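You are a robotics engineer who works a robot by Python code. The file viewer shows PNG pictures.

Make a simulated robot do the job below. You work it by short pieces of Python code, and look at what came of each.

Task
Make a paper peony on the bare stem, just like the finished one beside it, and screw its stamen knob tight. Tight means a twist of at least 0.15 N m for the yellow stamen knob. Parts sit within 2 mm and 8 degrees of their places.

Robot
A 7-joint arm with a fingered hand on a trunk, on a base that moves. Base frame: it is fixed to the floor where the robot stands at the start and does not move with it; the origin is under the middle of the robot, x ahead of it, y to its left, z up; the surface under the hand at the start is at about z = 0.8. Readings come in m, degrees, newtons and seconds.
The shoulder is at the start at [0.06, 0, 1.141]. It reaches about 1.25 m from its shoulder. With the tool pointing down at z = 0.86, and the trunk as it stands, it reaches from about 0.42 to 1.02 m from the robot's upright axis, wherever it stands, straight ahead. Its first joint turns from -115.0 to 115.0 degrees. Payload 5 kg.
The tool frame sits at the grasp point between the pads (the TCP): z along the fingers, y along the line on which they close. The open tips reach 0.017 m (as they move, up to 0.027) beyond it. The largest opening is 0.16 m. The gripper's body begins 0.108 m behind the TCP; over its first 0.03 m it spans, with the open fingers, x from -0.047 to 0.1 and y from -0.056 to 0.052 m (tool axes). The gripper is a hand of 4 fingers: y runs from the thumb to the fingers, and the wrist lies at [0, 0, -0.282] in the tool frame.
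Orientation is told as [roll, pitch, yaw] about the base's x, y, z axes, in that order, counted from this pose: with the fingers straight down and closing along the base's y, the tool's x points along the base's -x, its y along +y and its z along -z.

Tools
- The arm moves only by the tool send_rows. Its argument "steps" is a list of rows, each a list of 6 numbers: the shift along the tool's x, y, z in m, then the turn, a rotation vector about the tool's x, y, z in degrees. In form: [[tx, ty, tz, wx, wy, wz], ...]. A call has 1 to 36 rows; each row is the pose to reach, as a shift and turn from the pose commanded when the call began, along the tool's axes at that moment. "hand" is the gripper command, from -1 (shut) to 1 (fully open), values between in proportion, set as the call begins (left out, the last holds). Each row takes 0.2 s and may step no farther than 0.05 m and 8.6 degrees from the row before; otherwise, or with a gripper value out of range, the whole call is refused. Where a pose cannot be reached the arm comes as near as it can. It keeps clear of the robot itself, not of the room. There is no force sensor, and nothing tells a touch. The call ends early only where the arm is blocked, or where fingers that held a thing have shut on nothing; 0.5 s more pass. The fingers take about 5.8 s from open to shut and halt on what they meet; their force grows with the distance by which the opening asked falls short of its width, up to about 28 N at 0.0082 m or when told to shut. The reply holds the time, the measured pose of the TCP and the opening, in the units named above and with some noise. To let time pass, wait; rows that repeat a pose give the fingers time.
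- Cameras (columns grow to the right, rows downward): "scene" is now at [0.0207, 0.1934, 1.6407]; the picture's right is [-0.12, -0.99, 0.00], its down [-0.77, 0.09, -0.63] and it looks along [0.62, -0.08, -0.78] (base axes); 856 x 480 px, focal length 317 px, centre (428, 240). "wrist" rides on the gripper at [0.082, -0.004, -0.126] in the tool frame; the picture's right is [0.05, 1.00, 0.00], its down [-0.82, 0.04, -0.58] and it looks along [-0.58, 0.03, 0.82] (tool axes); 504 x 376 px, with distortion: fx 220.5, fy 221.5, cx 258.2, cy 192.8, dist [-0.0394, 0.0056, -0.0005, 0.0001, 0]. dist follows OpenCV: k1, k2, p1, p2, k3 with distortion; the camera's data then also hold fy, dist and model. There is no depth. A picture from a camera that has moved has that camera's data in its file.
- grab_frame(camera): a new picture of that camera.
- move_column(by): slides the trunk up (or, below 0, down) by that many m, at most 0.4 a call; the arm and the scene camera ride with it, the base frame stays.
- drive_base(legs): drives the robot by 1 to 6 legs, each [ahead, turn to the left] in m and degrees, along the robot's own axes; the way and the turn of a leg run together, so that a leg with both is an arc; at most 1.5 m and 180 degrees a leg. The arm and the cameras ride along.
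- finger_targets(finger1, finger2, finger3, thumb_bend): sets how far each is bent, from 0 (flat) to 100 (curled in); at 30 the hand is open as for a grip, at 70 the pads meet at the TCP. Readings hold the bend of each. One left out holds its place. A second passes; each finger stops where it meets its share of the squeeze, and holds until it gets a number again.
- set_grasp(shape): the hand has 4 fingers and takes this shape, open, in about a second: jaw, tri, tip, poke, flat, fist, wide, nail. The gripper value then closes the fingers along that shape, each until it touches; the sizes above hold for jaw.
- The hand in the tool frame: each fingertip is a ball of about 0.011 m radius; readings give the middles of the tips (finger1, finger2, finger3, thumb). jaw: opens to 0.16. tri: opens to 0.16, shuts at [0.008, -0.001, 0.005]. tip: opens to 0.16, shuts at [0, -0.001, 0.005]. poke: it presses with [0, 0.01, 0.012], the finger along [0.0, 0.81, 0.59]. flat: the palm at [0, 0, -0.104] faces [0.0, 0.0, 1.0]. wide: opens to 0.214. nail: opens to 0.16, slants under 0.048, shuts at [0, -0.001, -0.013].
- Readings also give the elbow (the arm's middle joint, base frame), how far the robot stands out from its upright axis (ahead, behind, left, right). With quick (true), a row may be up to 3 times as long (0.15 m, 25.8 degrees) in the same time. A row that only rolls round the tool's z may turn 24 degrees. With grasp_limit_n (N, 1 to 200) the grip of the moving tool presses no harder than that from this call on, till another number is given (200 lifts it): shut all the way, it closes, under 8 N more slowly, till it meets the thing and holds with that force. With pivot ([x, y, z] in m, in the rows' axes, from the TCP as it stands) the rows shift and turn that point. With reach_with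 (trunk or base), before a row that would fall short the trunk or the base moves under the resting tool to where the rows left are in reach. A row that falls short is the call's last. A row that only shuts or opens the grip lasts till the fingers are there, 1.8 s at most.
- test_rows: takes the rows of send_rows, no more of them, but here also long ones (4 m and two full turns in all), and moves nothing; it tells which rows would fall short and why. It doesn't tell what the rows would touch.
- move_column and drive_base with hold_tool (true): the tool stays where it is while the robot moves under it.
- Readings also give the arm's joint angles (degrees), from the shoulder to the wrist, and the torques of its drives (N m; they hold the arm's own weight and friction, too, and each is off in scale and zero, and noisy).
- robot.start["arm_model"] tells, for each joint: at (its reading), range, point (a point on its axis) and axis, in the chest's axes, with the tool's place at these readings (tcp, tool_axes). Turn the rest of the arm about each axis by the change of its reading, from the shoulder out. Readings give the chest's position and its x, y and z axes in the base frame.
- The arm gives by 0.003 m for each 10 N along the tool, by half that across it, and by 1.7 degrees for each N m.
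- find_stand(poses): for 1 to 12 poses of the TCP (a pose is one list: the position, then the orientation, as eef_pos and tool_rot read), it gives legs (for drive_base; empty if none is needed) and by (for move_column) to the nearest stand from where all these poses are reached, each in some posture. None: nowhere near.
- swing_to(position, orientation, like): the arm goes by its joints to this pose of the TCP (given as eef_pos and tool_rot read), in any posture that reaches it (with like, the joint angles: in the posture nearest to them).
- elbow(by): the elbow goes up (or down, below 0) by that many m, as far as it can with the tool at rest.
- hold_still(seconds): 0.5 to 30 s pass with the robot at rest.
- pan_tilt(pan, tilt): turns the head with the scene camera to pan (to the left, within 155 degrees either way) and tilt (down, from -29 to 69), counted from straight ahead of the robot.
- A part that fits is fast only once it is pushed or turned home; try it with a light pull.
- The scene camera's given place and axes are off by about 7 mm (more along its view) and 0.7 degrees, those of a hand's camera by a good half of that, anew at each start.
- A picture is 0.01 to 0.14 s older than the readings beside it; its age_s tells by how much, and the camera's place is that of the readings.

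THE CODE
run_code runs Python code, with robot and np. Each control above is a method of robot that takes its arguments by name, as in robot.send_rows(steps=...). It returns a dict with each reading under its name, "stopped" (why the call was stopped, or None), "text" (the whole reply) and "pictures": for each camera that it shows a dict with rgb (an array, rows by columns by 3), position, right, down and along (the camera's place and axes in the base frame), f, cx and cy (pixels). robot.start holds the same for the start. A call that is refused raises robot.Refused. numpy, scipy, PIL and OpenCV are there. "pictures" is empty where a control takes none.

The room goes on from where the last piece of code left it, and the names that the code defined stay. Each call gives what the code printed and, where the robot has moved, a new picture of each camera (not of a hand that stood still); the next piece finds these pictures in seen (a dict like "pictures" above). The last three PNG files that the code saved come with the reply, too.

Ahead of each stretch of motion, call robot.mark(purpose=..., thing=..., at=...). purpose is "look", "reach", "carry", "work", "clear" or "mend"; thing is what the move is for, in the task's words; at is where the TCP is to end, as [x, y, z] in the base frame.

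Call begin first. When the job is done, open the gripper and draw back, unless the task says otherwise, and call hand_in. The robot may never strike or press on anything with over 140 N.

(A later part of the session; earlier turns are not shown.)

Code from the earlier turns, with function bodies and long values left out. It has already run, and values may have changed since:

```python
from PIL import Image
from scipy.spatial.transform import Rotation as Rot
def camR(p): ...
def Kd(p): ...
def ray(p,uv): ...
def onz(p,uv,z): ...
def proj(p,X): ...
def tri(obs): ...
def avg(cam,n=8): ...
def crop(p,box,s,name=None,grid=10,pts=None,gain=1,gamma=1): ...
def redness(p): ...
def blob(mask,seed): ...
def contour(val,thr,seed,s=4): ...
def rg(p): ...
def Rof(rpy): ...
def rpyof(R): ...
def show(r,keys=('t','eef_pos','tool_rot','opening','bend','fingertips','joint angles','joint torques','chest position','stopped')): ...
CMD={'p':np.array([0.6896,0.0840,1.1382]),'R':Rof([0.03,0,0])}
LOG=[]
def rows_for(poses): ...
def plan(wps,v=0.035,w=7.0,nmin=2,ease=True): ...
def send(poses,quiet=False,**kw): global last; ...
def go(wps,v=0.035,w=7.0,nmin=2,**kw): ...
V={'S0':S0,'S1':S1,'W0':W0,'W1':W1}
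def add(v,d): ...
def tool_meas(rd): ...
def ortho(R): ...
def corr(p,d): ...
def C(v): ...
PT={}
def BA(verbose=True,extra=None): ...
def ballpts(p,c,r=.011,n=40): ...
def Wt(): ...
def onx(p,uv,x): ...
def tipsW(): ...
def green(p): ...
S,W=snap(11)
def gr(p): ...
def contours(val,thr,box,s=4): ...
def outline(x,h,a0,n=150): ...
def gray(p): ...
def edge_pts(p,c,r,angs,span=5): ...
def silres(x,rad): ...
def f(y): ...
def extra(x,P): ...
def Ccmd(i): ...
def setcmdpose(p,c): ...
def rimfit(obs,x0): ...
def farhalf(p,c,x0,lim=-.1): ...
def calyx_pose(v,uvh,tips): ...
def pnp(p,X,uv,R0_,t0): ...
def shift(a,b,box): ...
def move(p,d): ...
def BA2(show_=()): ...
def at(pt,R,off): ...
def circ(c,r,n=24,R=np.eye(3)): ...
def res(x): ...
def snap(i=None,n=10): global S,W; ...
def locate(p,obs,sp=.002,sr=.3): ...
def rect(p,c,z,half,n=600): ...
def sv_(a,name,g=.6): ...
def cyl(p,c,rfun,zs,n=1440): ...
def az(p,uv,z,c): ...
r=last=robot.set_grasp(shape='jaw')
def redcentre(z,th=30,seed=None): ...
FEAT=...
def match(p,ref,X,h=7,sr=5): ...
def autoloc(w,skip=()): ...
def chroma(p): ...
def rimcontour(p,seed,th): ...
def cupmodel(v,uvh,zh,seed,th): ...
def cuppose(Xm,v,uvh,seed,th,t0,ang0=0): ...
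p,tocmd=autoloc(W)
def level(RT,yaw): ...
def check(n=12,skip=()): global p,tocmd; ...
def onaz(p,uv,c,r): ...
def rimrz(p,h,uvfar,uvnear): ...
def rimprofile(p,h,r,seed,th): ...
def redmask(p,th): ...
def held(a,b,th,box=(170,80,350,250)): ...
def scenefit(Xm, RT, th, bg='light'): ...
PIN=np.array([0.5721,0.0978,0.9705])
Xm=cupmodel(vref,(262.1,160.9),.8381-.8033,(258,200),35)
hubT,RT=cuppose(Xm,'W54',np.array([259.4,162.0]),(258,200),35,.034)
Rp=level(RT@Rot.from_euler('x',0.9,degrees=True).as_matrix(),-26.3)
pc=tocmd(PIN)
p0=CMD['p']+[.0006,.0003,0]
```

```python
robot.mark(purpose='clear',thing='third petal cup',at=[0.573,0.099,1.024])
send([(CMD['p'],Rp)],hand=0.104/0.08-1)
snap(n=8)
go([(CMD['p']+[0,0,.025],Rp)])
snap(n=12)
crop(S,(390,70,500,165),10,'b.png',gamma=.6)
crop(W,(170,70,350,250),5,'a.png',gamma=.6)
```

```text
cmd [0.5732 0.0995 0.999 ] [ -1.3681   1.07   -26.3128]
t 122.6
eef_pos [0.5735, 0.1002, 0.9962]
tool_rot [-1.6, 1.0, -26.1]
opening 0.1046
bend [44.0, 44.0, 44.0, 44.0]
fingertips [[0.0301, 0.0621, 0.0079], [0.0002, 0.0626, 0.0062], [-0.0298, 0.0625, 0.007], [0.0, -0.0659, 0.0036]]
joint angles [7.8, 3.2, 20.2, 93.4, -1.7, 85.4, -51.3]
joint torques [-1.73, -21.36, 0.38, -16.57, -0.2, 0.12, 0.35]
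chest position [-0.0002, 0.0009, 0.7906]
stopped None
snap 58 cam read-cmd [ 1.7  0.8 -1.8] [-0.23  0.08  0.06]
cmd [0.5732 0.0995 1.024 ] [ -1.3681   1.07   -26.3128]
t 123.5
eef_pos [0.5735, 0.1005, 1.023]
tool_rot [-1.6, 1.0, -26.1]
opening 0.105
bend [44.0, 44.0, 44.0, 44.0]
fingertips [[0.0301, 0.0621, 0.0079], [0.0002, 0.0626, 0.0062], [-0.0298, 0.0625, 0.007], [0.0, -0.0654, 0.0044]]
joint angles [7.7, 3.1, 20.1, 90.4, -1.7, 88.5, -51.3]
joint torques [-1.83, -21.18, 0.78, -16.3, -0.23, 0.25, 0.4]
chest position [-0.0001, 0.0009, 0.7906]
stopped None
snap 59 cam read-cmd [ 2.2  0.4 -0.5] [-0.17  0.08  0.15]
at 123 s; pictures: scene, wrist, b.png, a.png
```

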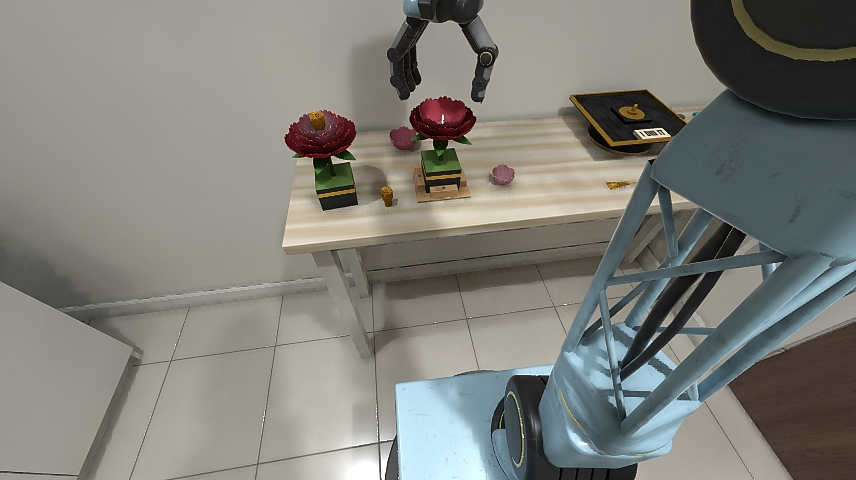

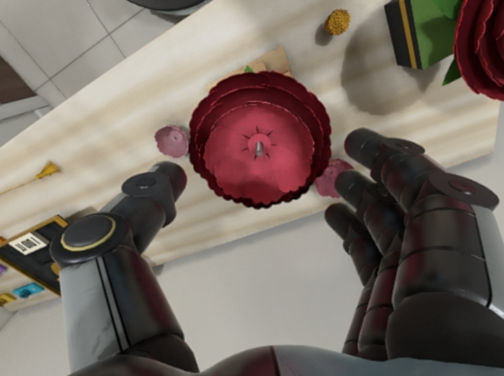

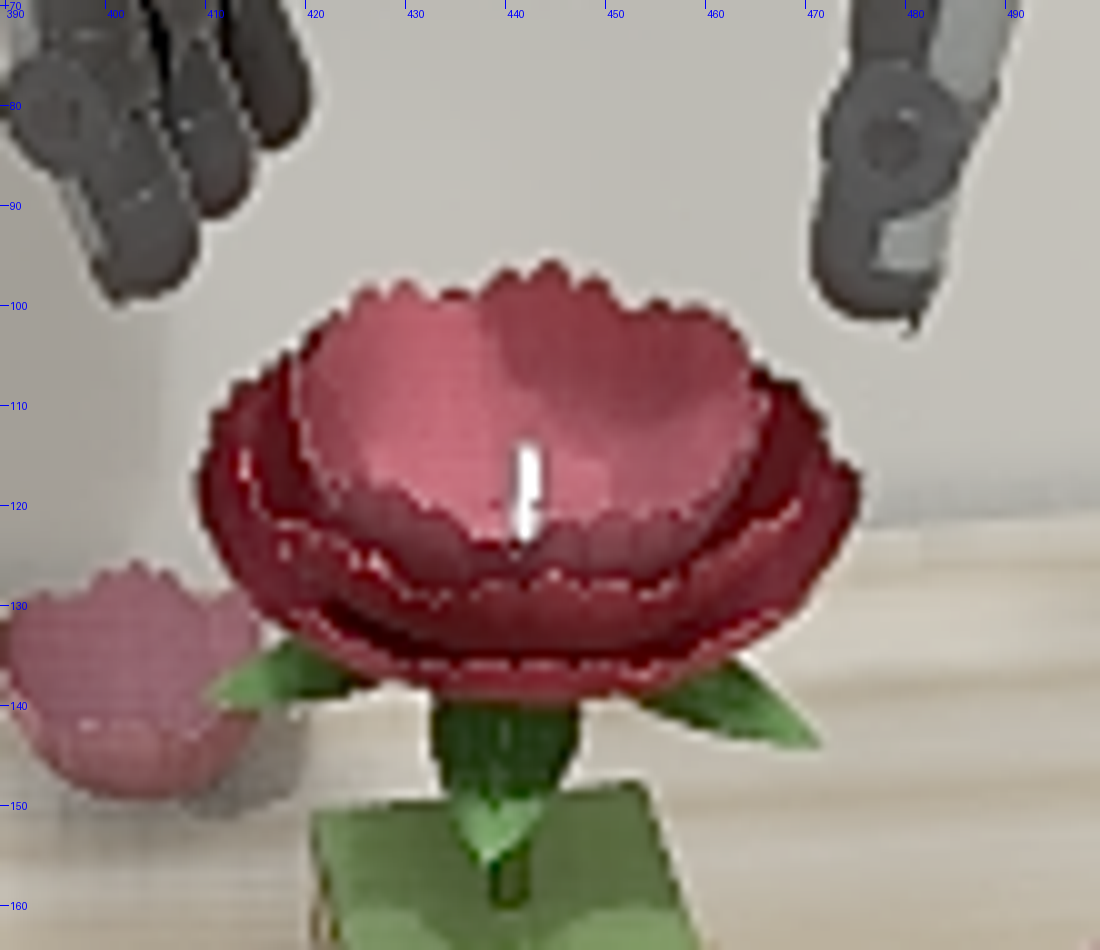

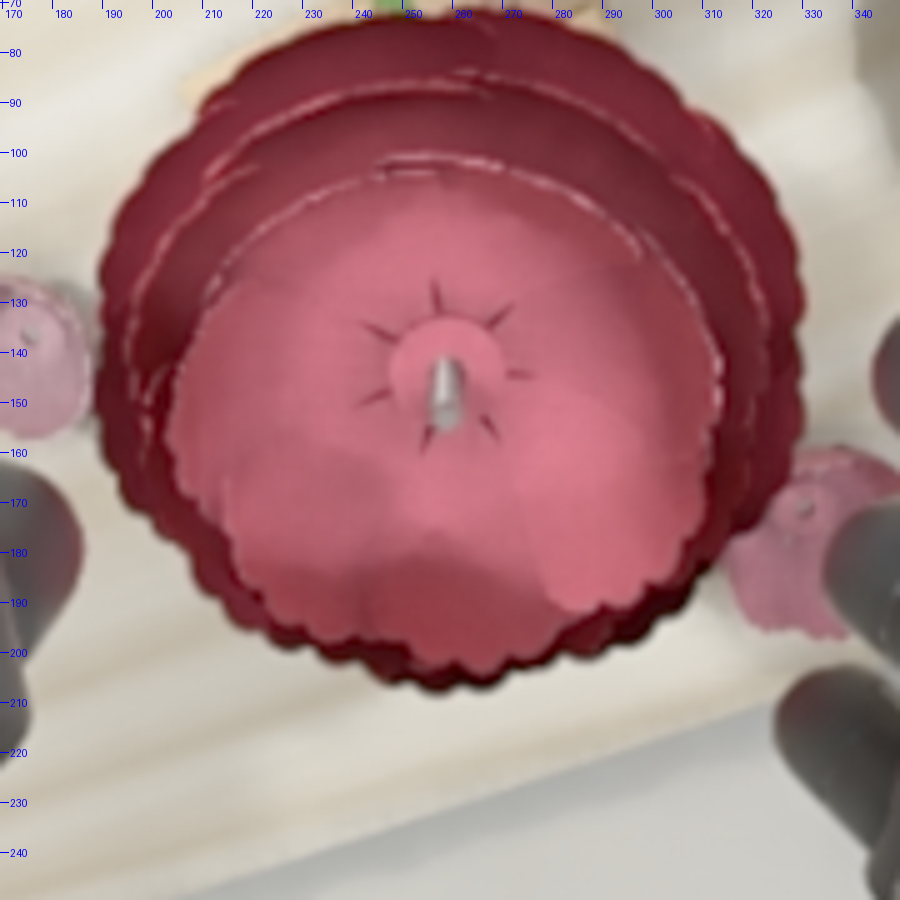

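```python
print(PT, FEAT)
for c,r in LOG[-14:]:
    print(np.round(c['p'],4),np.round(rpyof(c['R']),1),r['t'],r['opening'],r['fingertips'])
p,tocmd=autoloc(W)
pts=np.vstack([proj(p,circ(np.r_[PIN[:2],0.950],.0105)),proj(p,circ(np.r_[PIN[:2],0.950],.003,n=10)),proj(p,circ(np.r_[PIN[:2],0.983],.044,n=60)),proj(p,PIN)[None]])
crop(W,(170,70,350,250),5,'a.png',gamma=.6,pts=pts)
crop(S,(390,70,500,165),10,'b.png',gamma=.6,pts=np.vstack([proj(C(S),circ(np.r_[PIN[:2],0.983],.044,n=60)),proj(C(S),circ(np.r_[0.7235,0.1695,0.8033+.033],.034,n=60))]))
```

```text
{'brdFL': array([0.63  , 0.1592, 0.8058]), 'brdFR': array([0.6349, 0.039 , 0.8027]), 'brdNL': array([0.5114, 0.1555, 0.8027]), 'brdNR': array([0.515 , 0.0357, 0.8032]), 'c2': array([ 0.7232, -0.1716,  0.8039]), 'c3': array([0.7424, 0.0073, 0.7954]), 'c4': array([0.7234, 0.1696, 0.8035]), 'c5': array([ 0.5607, -0.0476,  0.8041]), 'capFL': array([ 0.8034, -0.2876,  0.8725]), 'collar': array([0.572 , 0.0973, 0.9349]), 'hub': array([ 0.5447, -0.1843,  0.8181]), 'knobtop': array([0.5145, 0.2189, 0.8396]), 'leaf1': array([ 0.6098, -0.1947,  0.8009]), 'leaf2': array([ 0.575 , -0.1258,  0.7997]), 'leaf3': array([ 0.4988, -0.1379,  0.7997]), 'leaf4': array([ 0.4865, -0.2137,  0.8017]), 'leaf5': array([ 0.5548, -0.2488,  0.8008]), 'mbNL': array([0.5123, 0.3601, 0.7981]), 'mbNR': array([0.5222, 0.2854, 0.799 ]), 'mknobtop': array([0.5528, 0.3261, 0.9952]), 'mleaf': array([0.522 , 0.2692, 0.9155]), 'pintop': array([0.5721, 0.0971, 0.9692]), 'potFL': array([0.6095, 0.1359, 0.8638]), 'potFR': array([0.6114, 0.0602, 0.8637]), 'potNL': array([0.5342, 0.1343, 0.8626]), 'potNR': array([0.536 , 0.0588, 0.8632]), 'scrL': array([0.5715, 0.1436, 0.826 ]), 'scrN': array([0.5259, 0.0958, 0.8253]), 'scrR': array([0.5746, 0.0502, 0.825 ]), 'c1': array([0.7072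, 0.3199, 0.8033]), 'h28': array([0.523 , 0.1053, 0.9996]), 'h29': array([0.5729, 0.0964, 0.9767]), 'mbFR': array([0.5959, 0.2943, 0.7999]), 'mleafF': array([0.5987, 0.2785, 0.9171]), 'mtFR': array([0.5961, 0.2931, 0.8593]), 'mtNR': array([0.5213, 0.2844, 0.858 ])} {'W28': ['brdNR', 'brdNL', 'potNR', 'mbNR', 'mtNR', 'mbFR', 'knobtop'], 'W29': ['brdNR', 'brdNL', 'potNR', 'scrL', 'mbNR', 'mtNR', 'mbFR', 'mtFR', 'c5', 'knobtop'], 'W42': ['brdNR', 'brdNL', 'scrN', 'c5', 'mbNR', 'mtNR', 'knobtop'], 'W49': ['brdNR', 'brdNL', 'c5', 'mbNR', 'mtNR', 'mbFR', 'mtFR', 'knobtop']}
[0.5728 0.0983 1.021 ] [ 0.9  0.  -2.3] 102.2 0.0984 [[0.0303, 0.0562, 0.0063], [0.0, 0.0642, 0.0068], [-0.0298, 0.0555, 0.0057], [0.0002, -0.0686, 0.0041]]
[0.5725 0.0982 1.0089] [ 0.9  0.  -2.3] 103.3 0.0984 [[0.0303, 0.0562, 0.0063], [0.0, 0.0642, 0.0068], [-0.0298, 0.0555, 0.0057], [0.0002, -0.0686, 0.0041]]
[0.5725 0.0982 0.9894] [ 0.9  0.  -2.3] 105.0 0.0984 [[0.0303, 0.0562, 0.0063], [0.0, 0.0642, 0.0068], [-0.0296, 0.0536, 0.0068], [0.0002, -0.0686, 0.0041]]
[0.5725 0.0982 0.9894] [ 0.9  0.  -2.3] 106.7 0.1263 [[0.0299, 0.073, 0.0065], [0.0004, 0.0735, 0.0063], [-0.0302, 0.0741, 0.0064], [-0.0003, -0.0754, 0.0034]]
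[0.5745 0.0982 1.0114] [ 0.9  0.  -2.3] 107.6 0.1262 [[0.0299, 0.073, 0.0065], [0.0, 0.0731, 0.0062], [-0.0302, 0.0741, 0.0064], [-0.0003, -0.0754, 0.0034]]
[0.7385 0.0085 0.872 ] [  0.9   0.  -11.9] 110.1 0.1022 [[0.0303, 0.0605, 0.0053], [0.0, 0.0619, 0.0072], [-0.0298, 0.062, 0.0053], [0.0002, -0.0641, 0.0037]]
[0.7397 0.0091 0.8392] [  0.9   0.  -11.9] 111.5 0.0963 [[0.03, 0.059, 0.0059], [0.0003, 0.0593, 0.0062], [-0.0293, 0.0597, 0.006], [0.0007, -0.0615, 0.0044]]
[0.7397 0.0091 0.8392] [  0.9   0.  -11.9] 113.8 0.081 [[0.0307, 0.043, 0.0073], [0.0003, 0.0532, 0.006], [-0.0296, 0.042, 0.0067], [0.0002, -0.0581, 0.0039]]
[0.7397 0.0091 0.8652] [  0.9   0.  -11.9] 115.4 0.0809 [[0.0307, 0.043, 0.0073], [0.0003, 0.0532, 0.006], [-0.0296, 0.042, 0.0067], [0.0002, -0.0581, 0.0039]]
[0.5739 0.0992 1.0206] [ -2.3   0.4 -26.3] 118.5 0.0809 [[0.0307, 0.043, 0.0073], [0.0003, 0.0532, 0.006], [-0.0296, 0.042, 0.0067], [0.0002, -0.0581, 0.0039]]
[0.5726 0.0992 1.0118] [ -1.4   1.1 -26.3] 119.5 0.0809 [[0.0307, 0.043, 0.0073], [0.0003, 0.0532, 0.006], [-0.0296, 0.042, 0.0067], [0.0002, -0.0581, 0.0039]]
[0.5732 0.0995 0.999 ] [ -1.4   1.1 -26.3] 121.0 0.0809 [[0.0307, 0.043, 0.0073], [0.0003, 0.0532, 0.006], [-0.0296, 0.042, 0.0067], [0.0002, -0.0581, 0.0039]]
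[0.5732 0.0995 0.999 ] [ -1.4   1.1 -26.3] 122.6 0.1046 [[0.0301, 0.0621, 0.0079], [0.0002, 0.0626, 0.0062], [-0.0298, 0.0625, 0.007], [0.0, -0.0659, 0.0036]]
[0.5732 0.0995 1.024 ] [ -1.4   1.1 -26.3] 123.5 0.105 [[0.0301, 0.0621, 0.0079], [0.0002, 0.0626, 0.0062], [-0.0298, 0.0625, 0.007], [0.0, -0.0654, 0.0044]]
autoloc ['mbFR', 'brdNL', 'mbFR', 'c5', 'brdNL', 'brdNL', 'c5', 'mbFR'] [ 0.49  0.81 -1.69] [ 0.02 -0.04  0.  ] rms px 0.27
at 123 s; pictures: a.png, b.png
```

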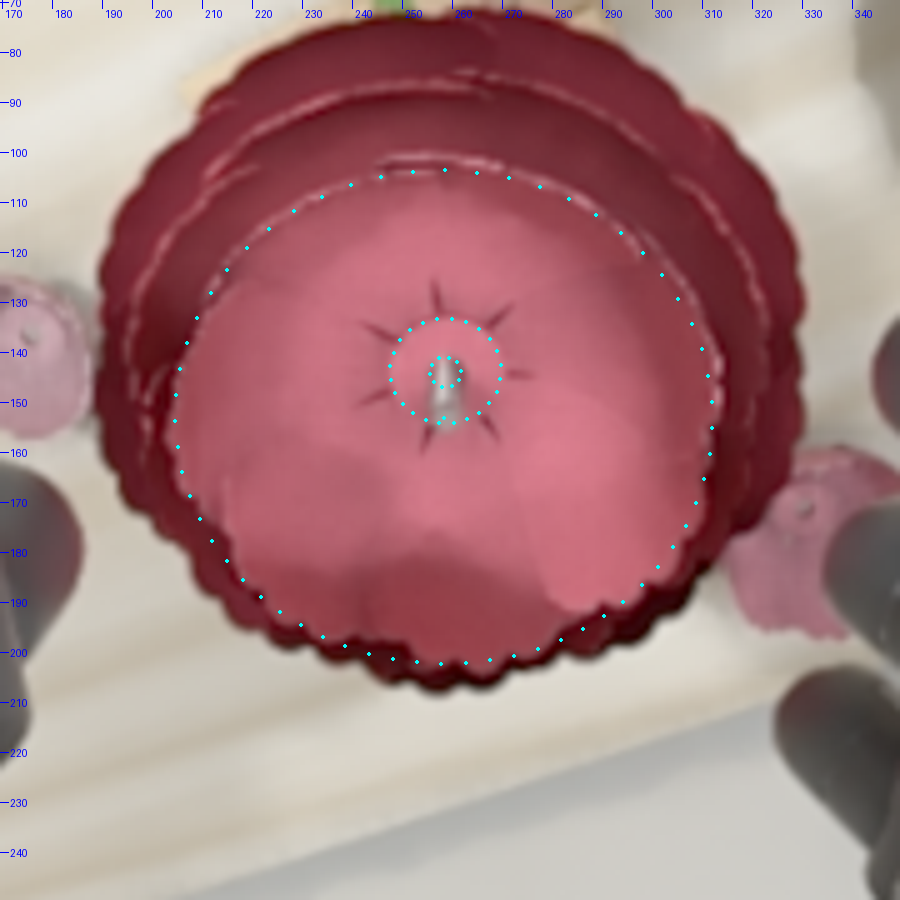

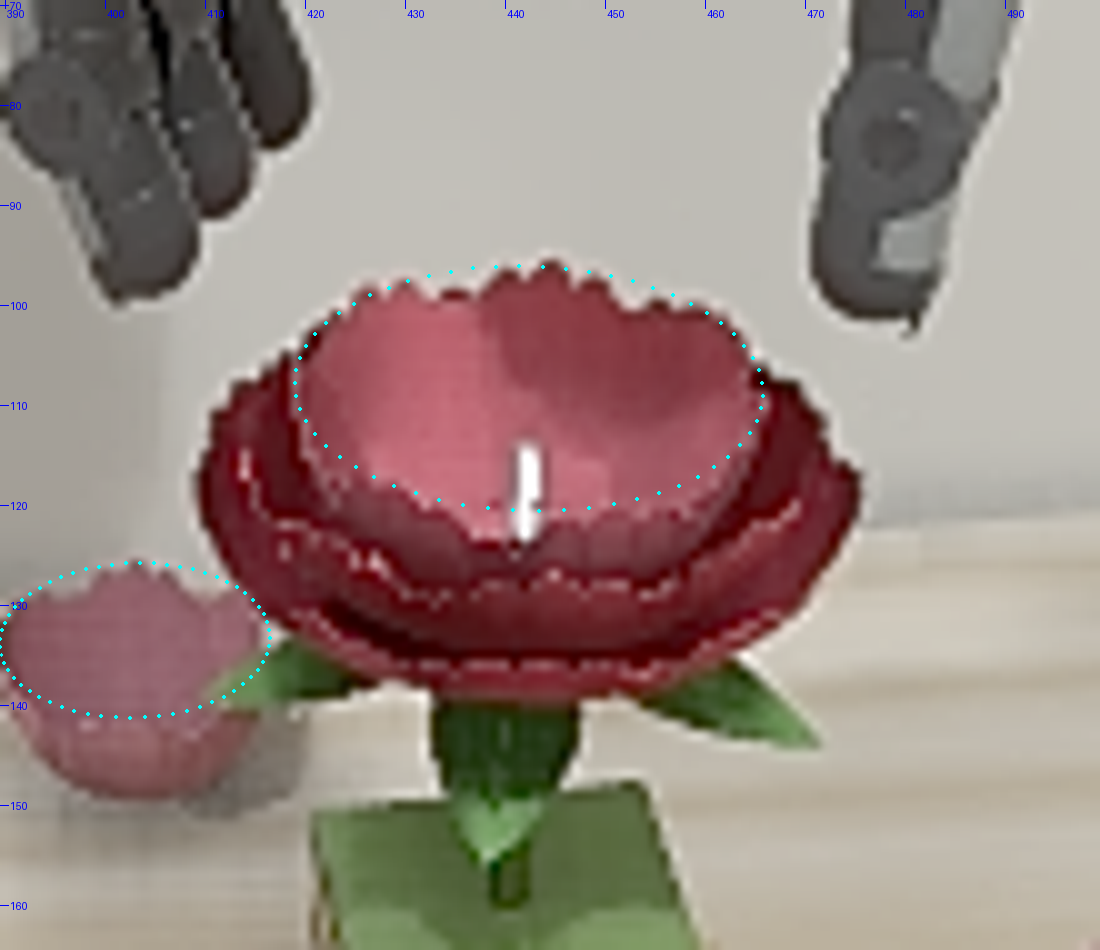

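```python
print('table far edge',onz(C(S),np.array([[370.,128],[520,119]]),0.7995))
c4=np.array([0.7235,0.1695,0.8033])
Rg=Rof([0.9,0,-32])
robot.mark(purpose='reach',thing='fourth petal cup (mauve)',at=[0.7235,0.1695,0.839])
go([(np.array([0.66,0.140,1.020]),Rof([0.5,0.3,-29])),(np.array([0.712,0.165,0.975]),Rg),(np.array([0.7225,0.169,0.872]),Rg)],hand=0.084/0.08-1,grasp_limit_n=200)
snap(n=12)
p=C(W)
crop(W,(190,90,330,230),7,'a.png',gamma=.7,pts=np.vstack([proj(p,circ(c4+[0,0,.032],.034,n=48)),proj(p,circ(c4,.0035,n=8))]))
```

```text
table far edge [[ 0.816   0.2567  0.7995]
 [ 0.8163 -0.1718  0.7995]]
cmd [0.7225 0.169  0.872 ] [  0.9   0.  -32. ]
t 126.1
eef_pos [0.7223, 0.1685, 0.8692]
tool_rot [1.0, -0.1, -32.2]
opening 0.0842
bend [49.0, 49.0, 49.0, 49.0]
fingertips [[0.03, 0.0529, 0.0058], [-0.0001, 0.0524, 0.0058], [-0.03, 0.0528, 0.0056], [0.0005, -0.0549, 0.0039]]
joint angles [0.6, 22.8, 20.2, 84.4, -7.4, 73.5, -37.8]
joint torques [-1.0, -34.79, 2.69, -16.14, -0.12, -0.11, 0.3]
chest position [-0.0002, 0.0009, 0.7906]
stopped None
snap 60 cam read-cmd [ 1.4 -0.5 -1.3] [ 0.11  0.   -0.07]
at 126 s; pictures: scene, wrist, a.png
```

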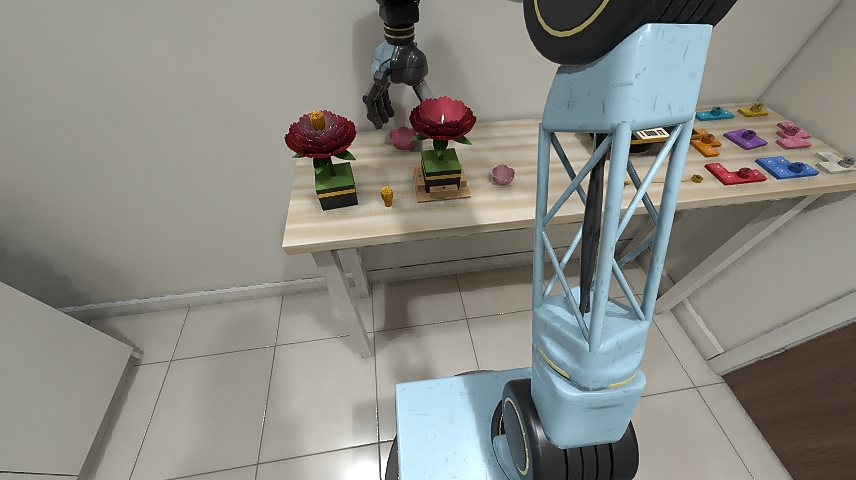

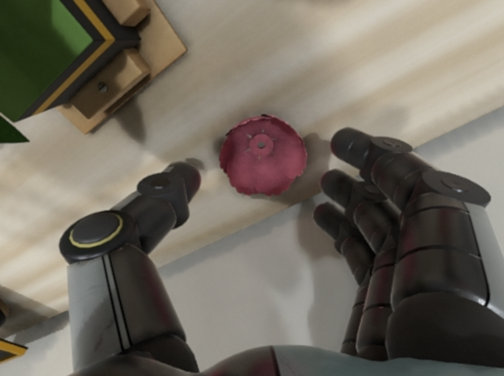

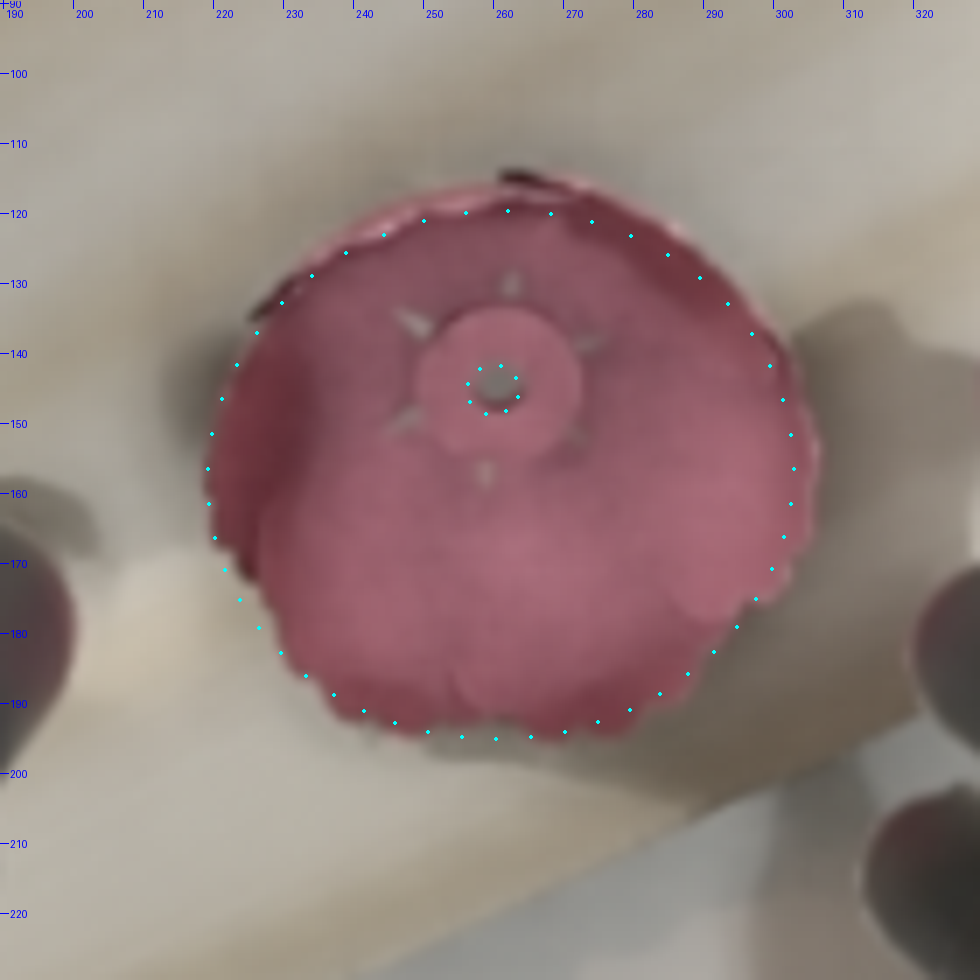

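```python
h=onz(p,(260.6,144.9),0.8033+.0015);print(h,redcentre(0.8033+.0015+.030,30))
print('rim',rimrz(p,h,(274,195),(250,120.5)))
g=np.r_[h[:2],0.839]
go([(g,Rg)],v=0.02)
snap(n=10)
p=C(W)
crop(W,(170,90,350,250),6,'a.png',gamma=.7,pts=np.vstack([proj(p,circ(h+[0,0,.032],.035,n=48)),proj(p,circ(h,.0035,n=8)),proj(p,np.array(tipsW()))]))
```

```text
[0.7229 0.1705 0.8048] [0.7234 0.1712 0.0354]
rim [0.0336 0.0346]
cmd [0.7229 0.1705 0.839 ] [  0.9   0.  -32. ]
t 127.2
eef_pos [0.7225, 0.1719, 0.8364]
tool_rot [1.0, 0.0, -32.2]
opening 0.0842
bend [49.0, 49.0, 49.0, 49.0]
fingertips [[0.03, 0.0529, 0.0058], [-0.0001, 0.0524, 0.0058], [-0.03, 0.0528, 0.0056], [0.0005, -0.0549, 0.0039]]
joint angles [0.5, 23.8, 20.0, 87.1, -7.7, 69.9, -37.3]
joint torques [-1.99, -36.54, 2.78, -16.21, -0.24, 0.05, 0.36]
chest position [-0.0001, 0.0009, 0.7906]
stopped None
snap 61 cam read-cmd [ 0.9 -1.3 -1.5] [ 0.12  0.1  -0.1 ]
at 127 s; pictures: scene, wrist, a.png
```

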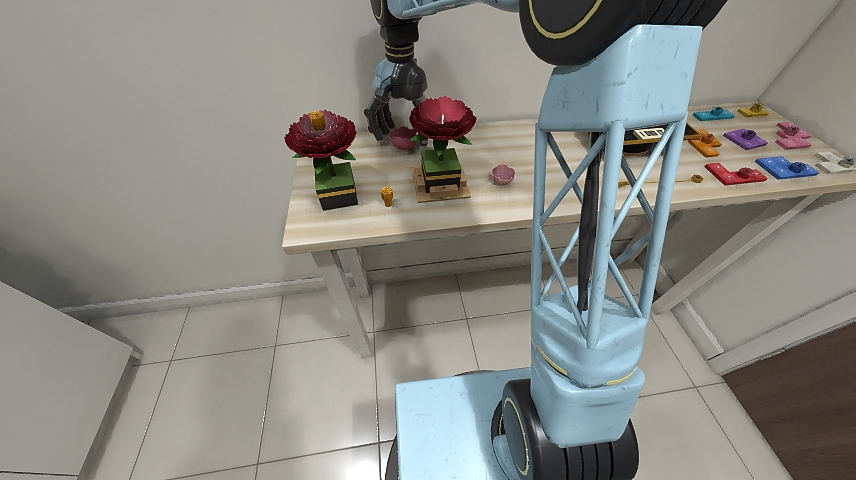

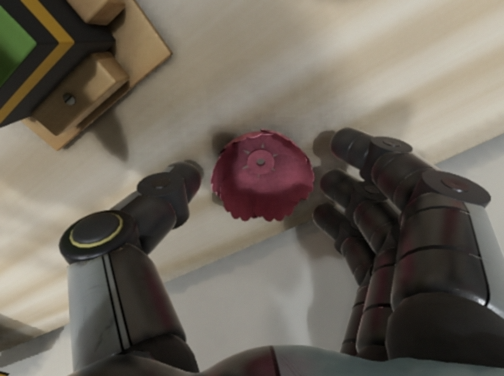

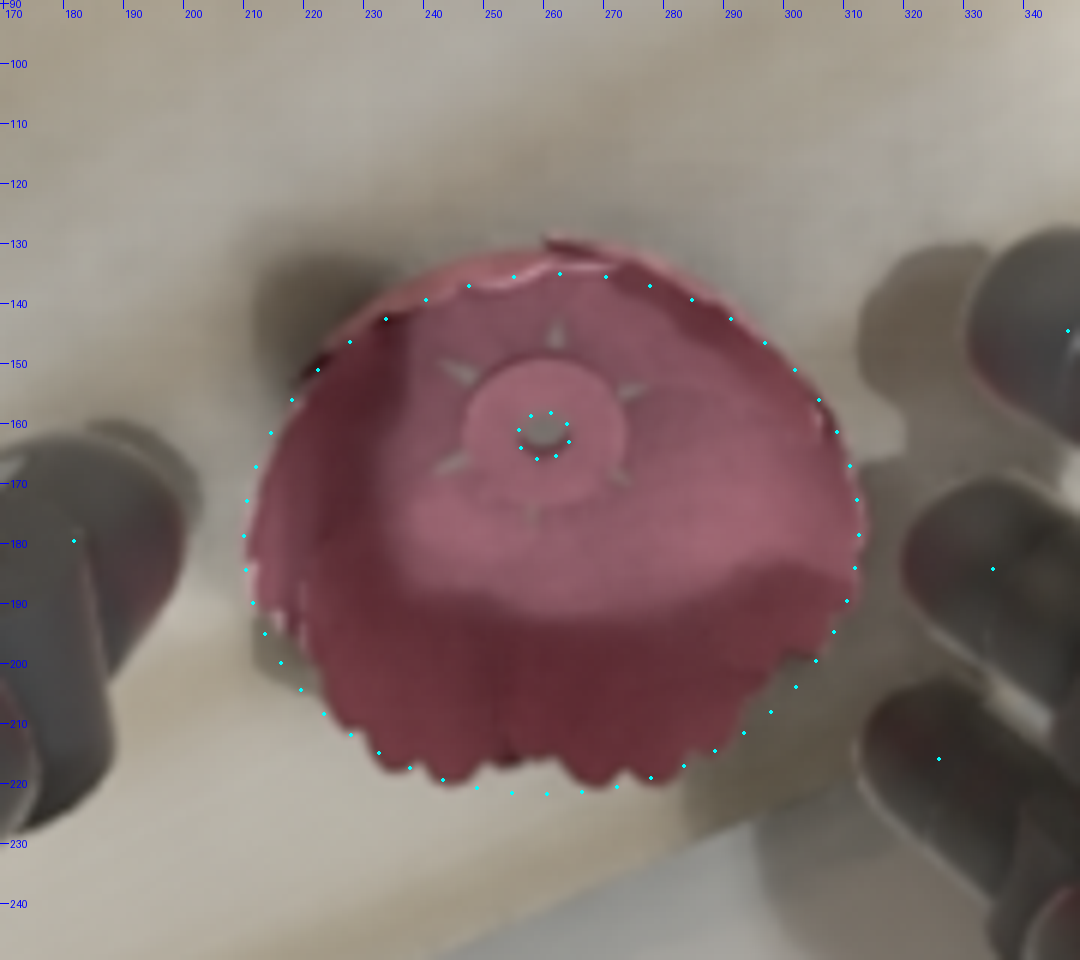

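```python
send([(g,Rg)]*5,hand=-1,grasp_limit_n=4)
snap(n=10);Wa=W
crop(W,(170,90,350,250),6,'a.png',gamma=.7)
```

```text
cmd [0.7229 0.1705 0.839 ] [  0.9   0.  -32. ]
t 129.9
eef_pos [0.7224, 0.1718, 0.8367]
tool_rot [1.0, 0.0, -32.2]
opening 0.0605
bend [59.0, 53.0, 59.0, 52.0]
fingertips [[0.0298, 0.0318, 0.0056], [-0.0001, 0.0439, 0.0061], [-0.0304, 0.0318, 0.0066], [0.0, -0.0478, 0.0042]]
joint angles [0.5, 23.7, 20.0, 87.1, -7.7, 69.9, -37.4]
joint torques [-1.22, -35.28, 2.94, -16.16, -0.12, 0.0, 0.4]
chest position [-0.0001, 0.0009, 0.7906]
stopped None
snap 62 cam read-cmd [ 0.8 -1.4 -1.2] [ 0.13  0.08 -0.1 ]
at 130 s; pictures: scene, wrist, a.png
```

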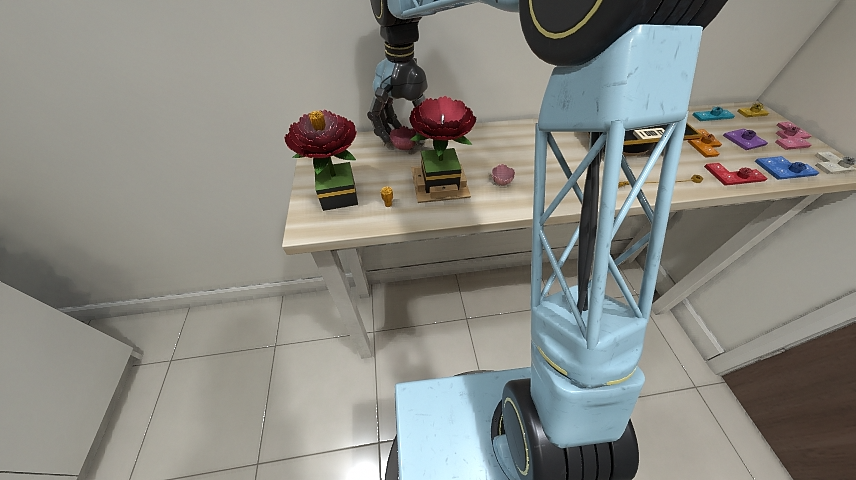

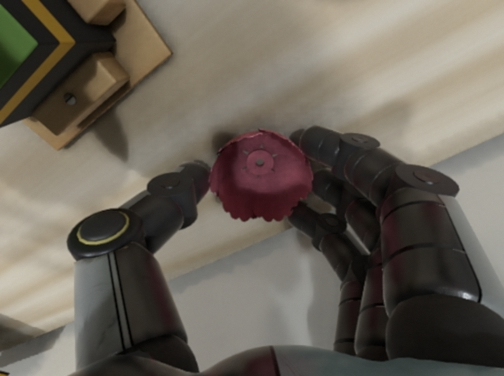

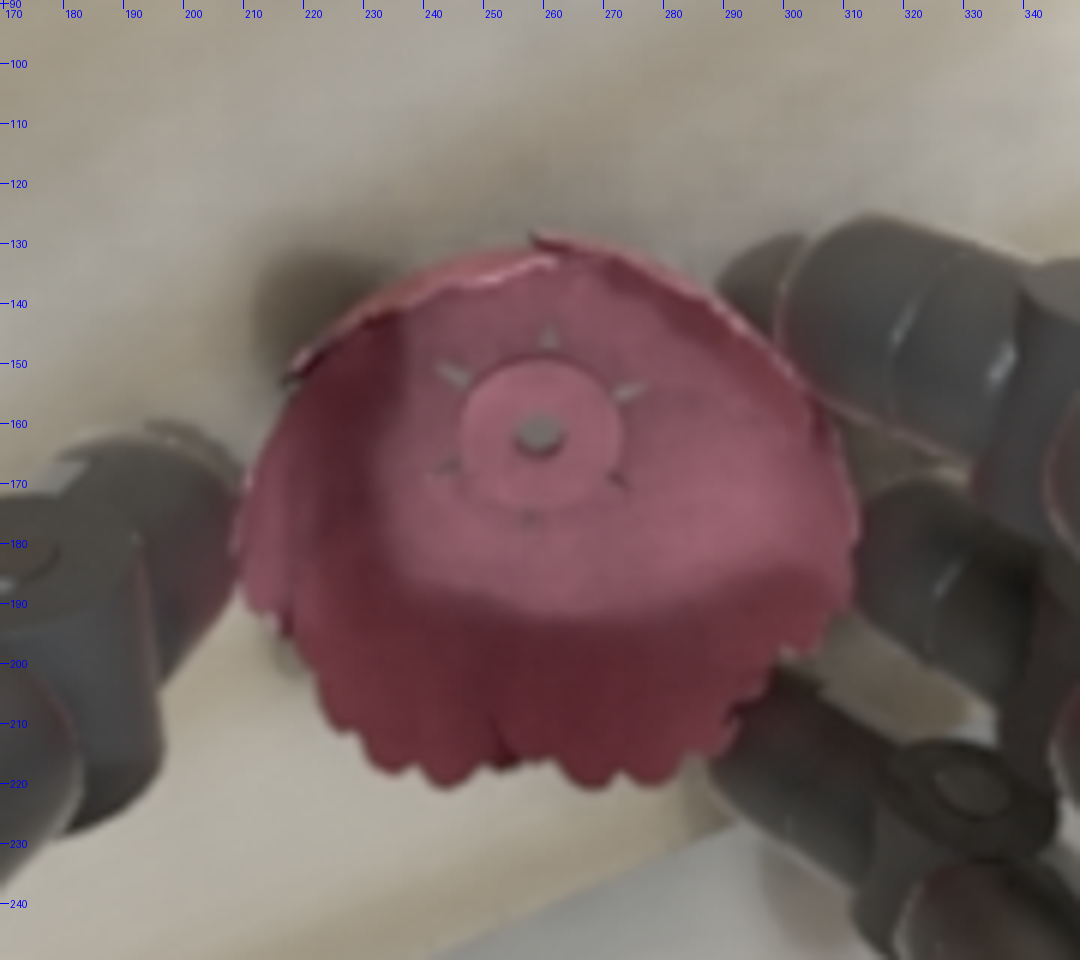

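```python
robot.mark(purpose='carry',thing='fourth petal cup (mauve)',at=[0.572,0.099,1.005])
go([(g+[0,0,.04],Rg)],v=0.015)
snap(n=12);print('held',held(Wa,W,30))
crop(W,(170,90,350,250),6,'a.png',gamma=.7)
a=crop(V['W61'],(240,142,280,182),18,None,grid=5,gamma=.6);b=crop(W,(240,142,280,182),18,None,grid=5,gamma=.6)
Image.fromarray(np.hstack([a,b])).save('b.png')
```

```text
cmd [0.7229 0.1705 0.879 ] [  0.9   0.  -32. ]
t 131.3
eef_pos [0.7224, 0.1703, 0.8781]
tool_rot [1.1, -0.1, -32.2]
opening 0.0605
bend [59.0, 53.0, 59.0, 52.0]
fingertips [[0.0298, 0.0318, 0.0056], [-0.0001, 0.0439, 0.0061], [-0.0304, 0.0318, 0.0066], [0.0, -0.0478, 0.0042]]
joint angles [0.4, 22.8, 20.1, 83.4, -7.3, 74.5, -37.8]
joint torques [-1.99, -34.38, 2.6, -16.48, -0.27, -0.03, 0.4]
chest position [-0.0002, 0.0009, 0.7906]
stopped None
snap 63 cam read-cmd [ 1.5 -0.5 -0.2] [ 0.02 -0.01 -0.16]
held 0.9713718820861678
at 131 s; pictures: scene, wrist, a.png, b.png
```

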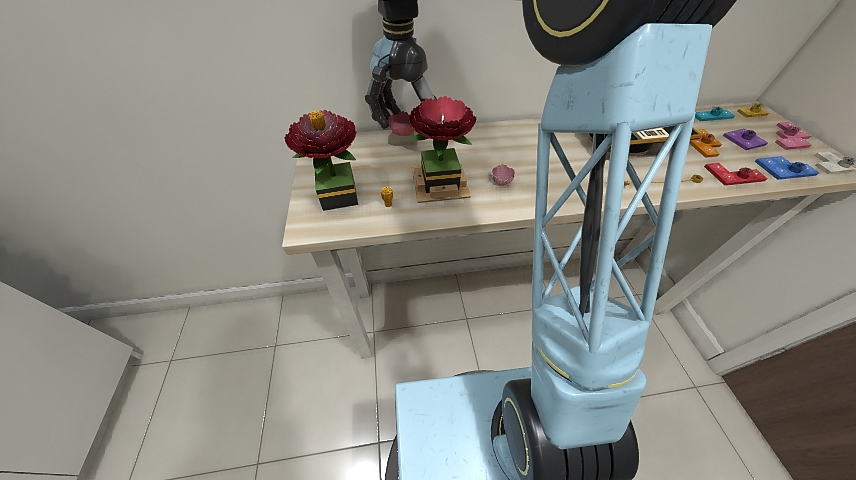

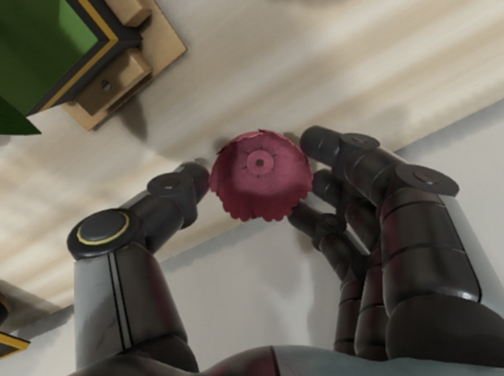

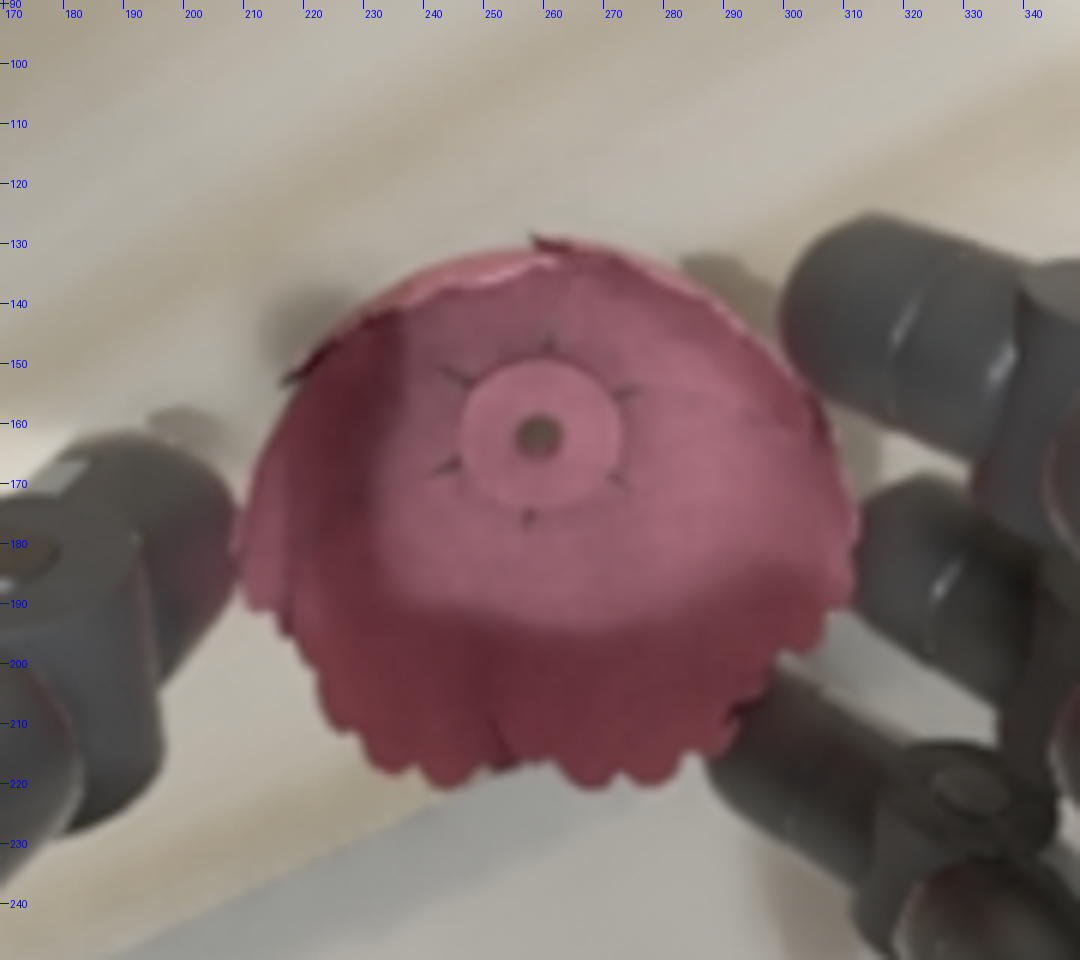

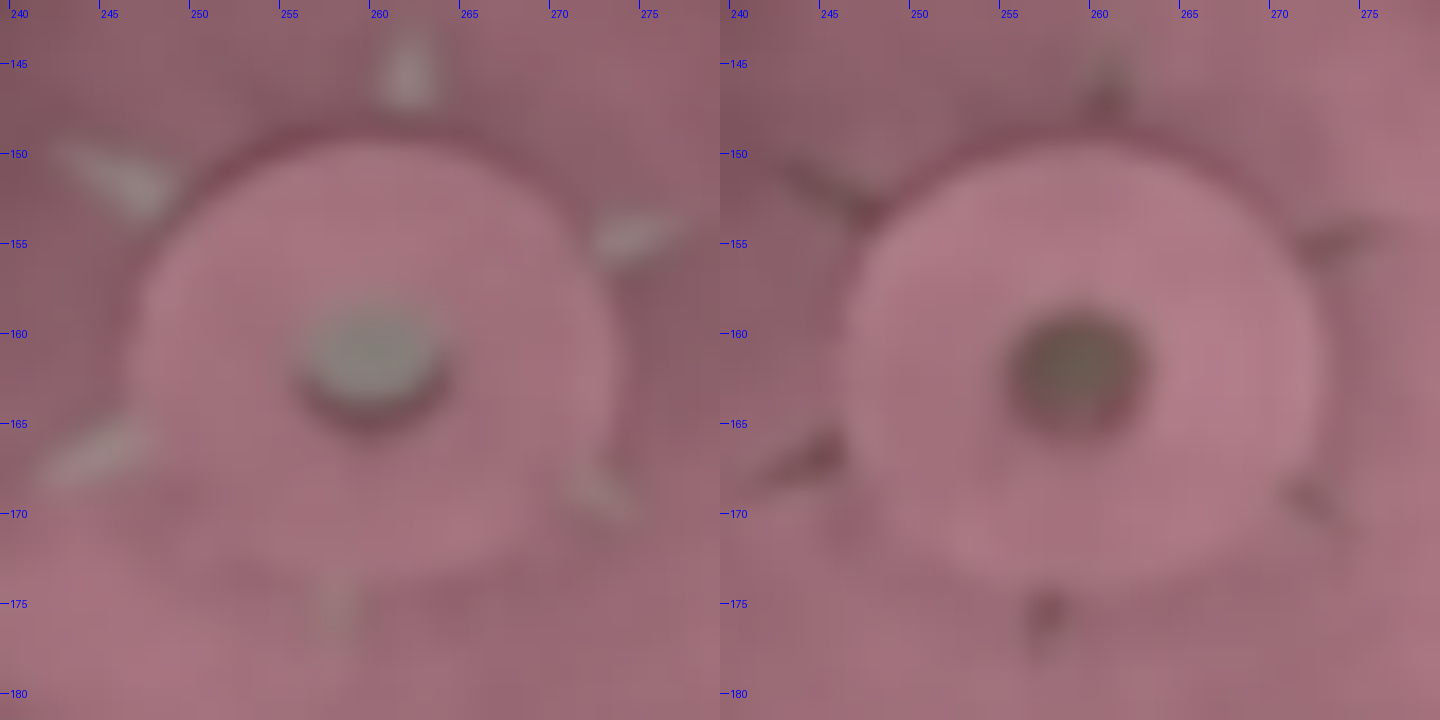

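```python
hubT=onz(Wt(),(259.3,162.2),0.0338);print(hubT)
RT=Rg.T@Rof([0,0,-32])
Rp=Rof([0.9,0,11]);Wb=W
tgt=at(PIN+[0,0,.016+.0015],Rp,hubT)
go([(np.array([0.716,0.167,0.985]),Rg),(np.array([0.675,0.148,1.038]),Rof([.9,0,-18])),(np.array([0.595,0.108,1.040]),Rof([.9,0,7])),tgt],v=0.03)
d=check();print('held',held(Wb,W,30,(225,140,295,210)))
```

```text
[ 0.0002 -0.0012  0.0338]
cmd [0.5721 0.0985 1.0218] [ 0.9  0.  11. ]
t 134.0
eef_pos [0.5731, 0.0992, 1.02]
tool_rot [0.6, 0.1, 10.9]
opening 0.0605
bend [59.0, 53.0, 59.0, 52.0]
fingertips [[0.0298, 0.0318, 0.0056], [-0.0001, 0.0439, 0.0061], [-0.0304, 0.0318, 0.0066], [0.0, -0.0478, 0.0042]]
joint angles [11.5, 2.0, 22.8, 91.9, -0.1, 86.3, -89.7]
joint torques [-2.06, -19.93, 0.45, -17.13, -0.2, 0.13, 0.35]
chest position [-0.0002, 0.0009, 0.7906]
stopped None
snap 64 cam read-cmd [ 1.3  0.6 -1.5] [-0.26  0.12  0.09]
autoloc ['brdNR', 'mbNR', 'brdNR', 'brdNL', 'mbNR', 'brdNR', 'brdNL', 'mbNR', 'brdNR', 'brdNL', 'mbNR', 'mtNR'] [-0.2   0.42 -2.54] [-0.13 -0.02 -0.  ] rms px 0.28
pin-hub [  0.15  -0.02 -14.93]
held 0.9860997547015535
at 134 s; pictures: scene, wrist, a.png, b.png
```

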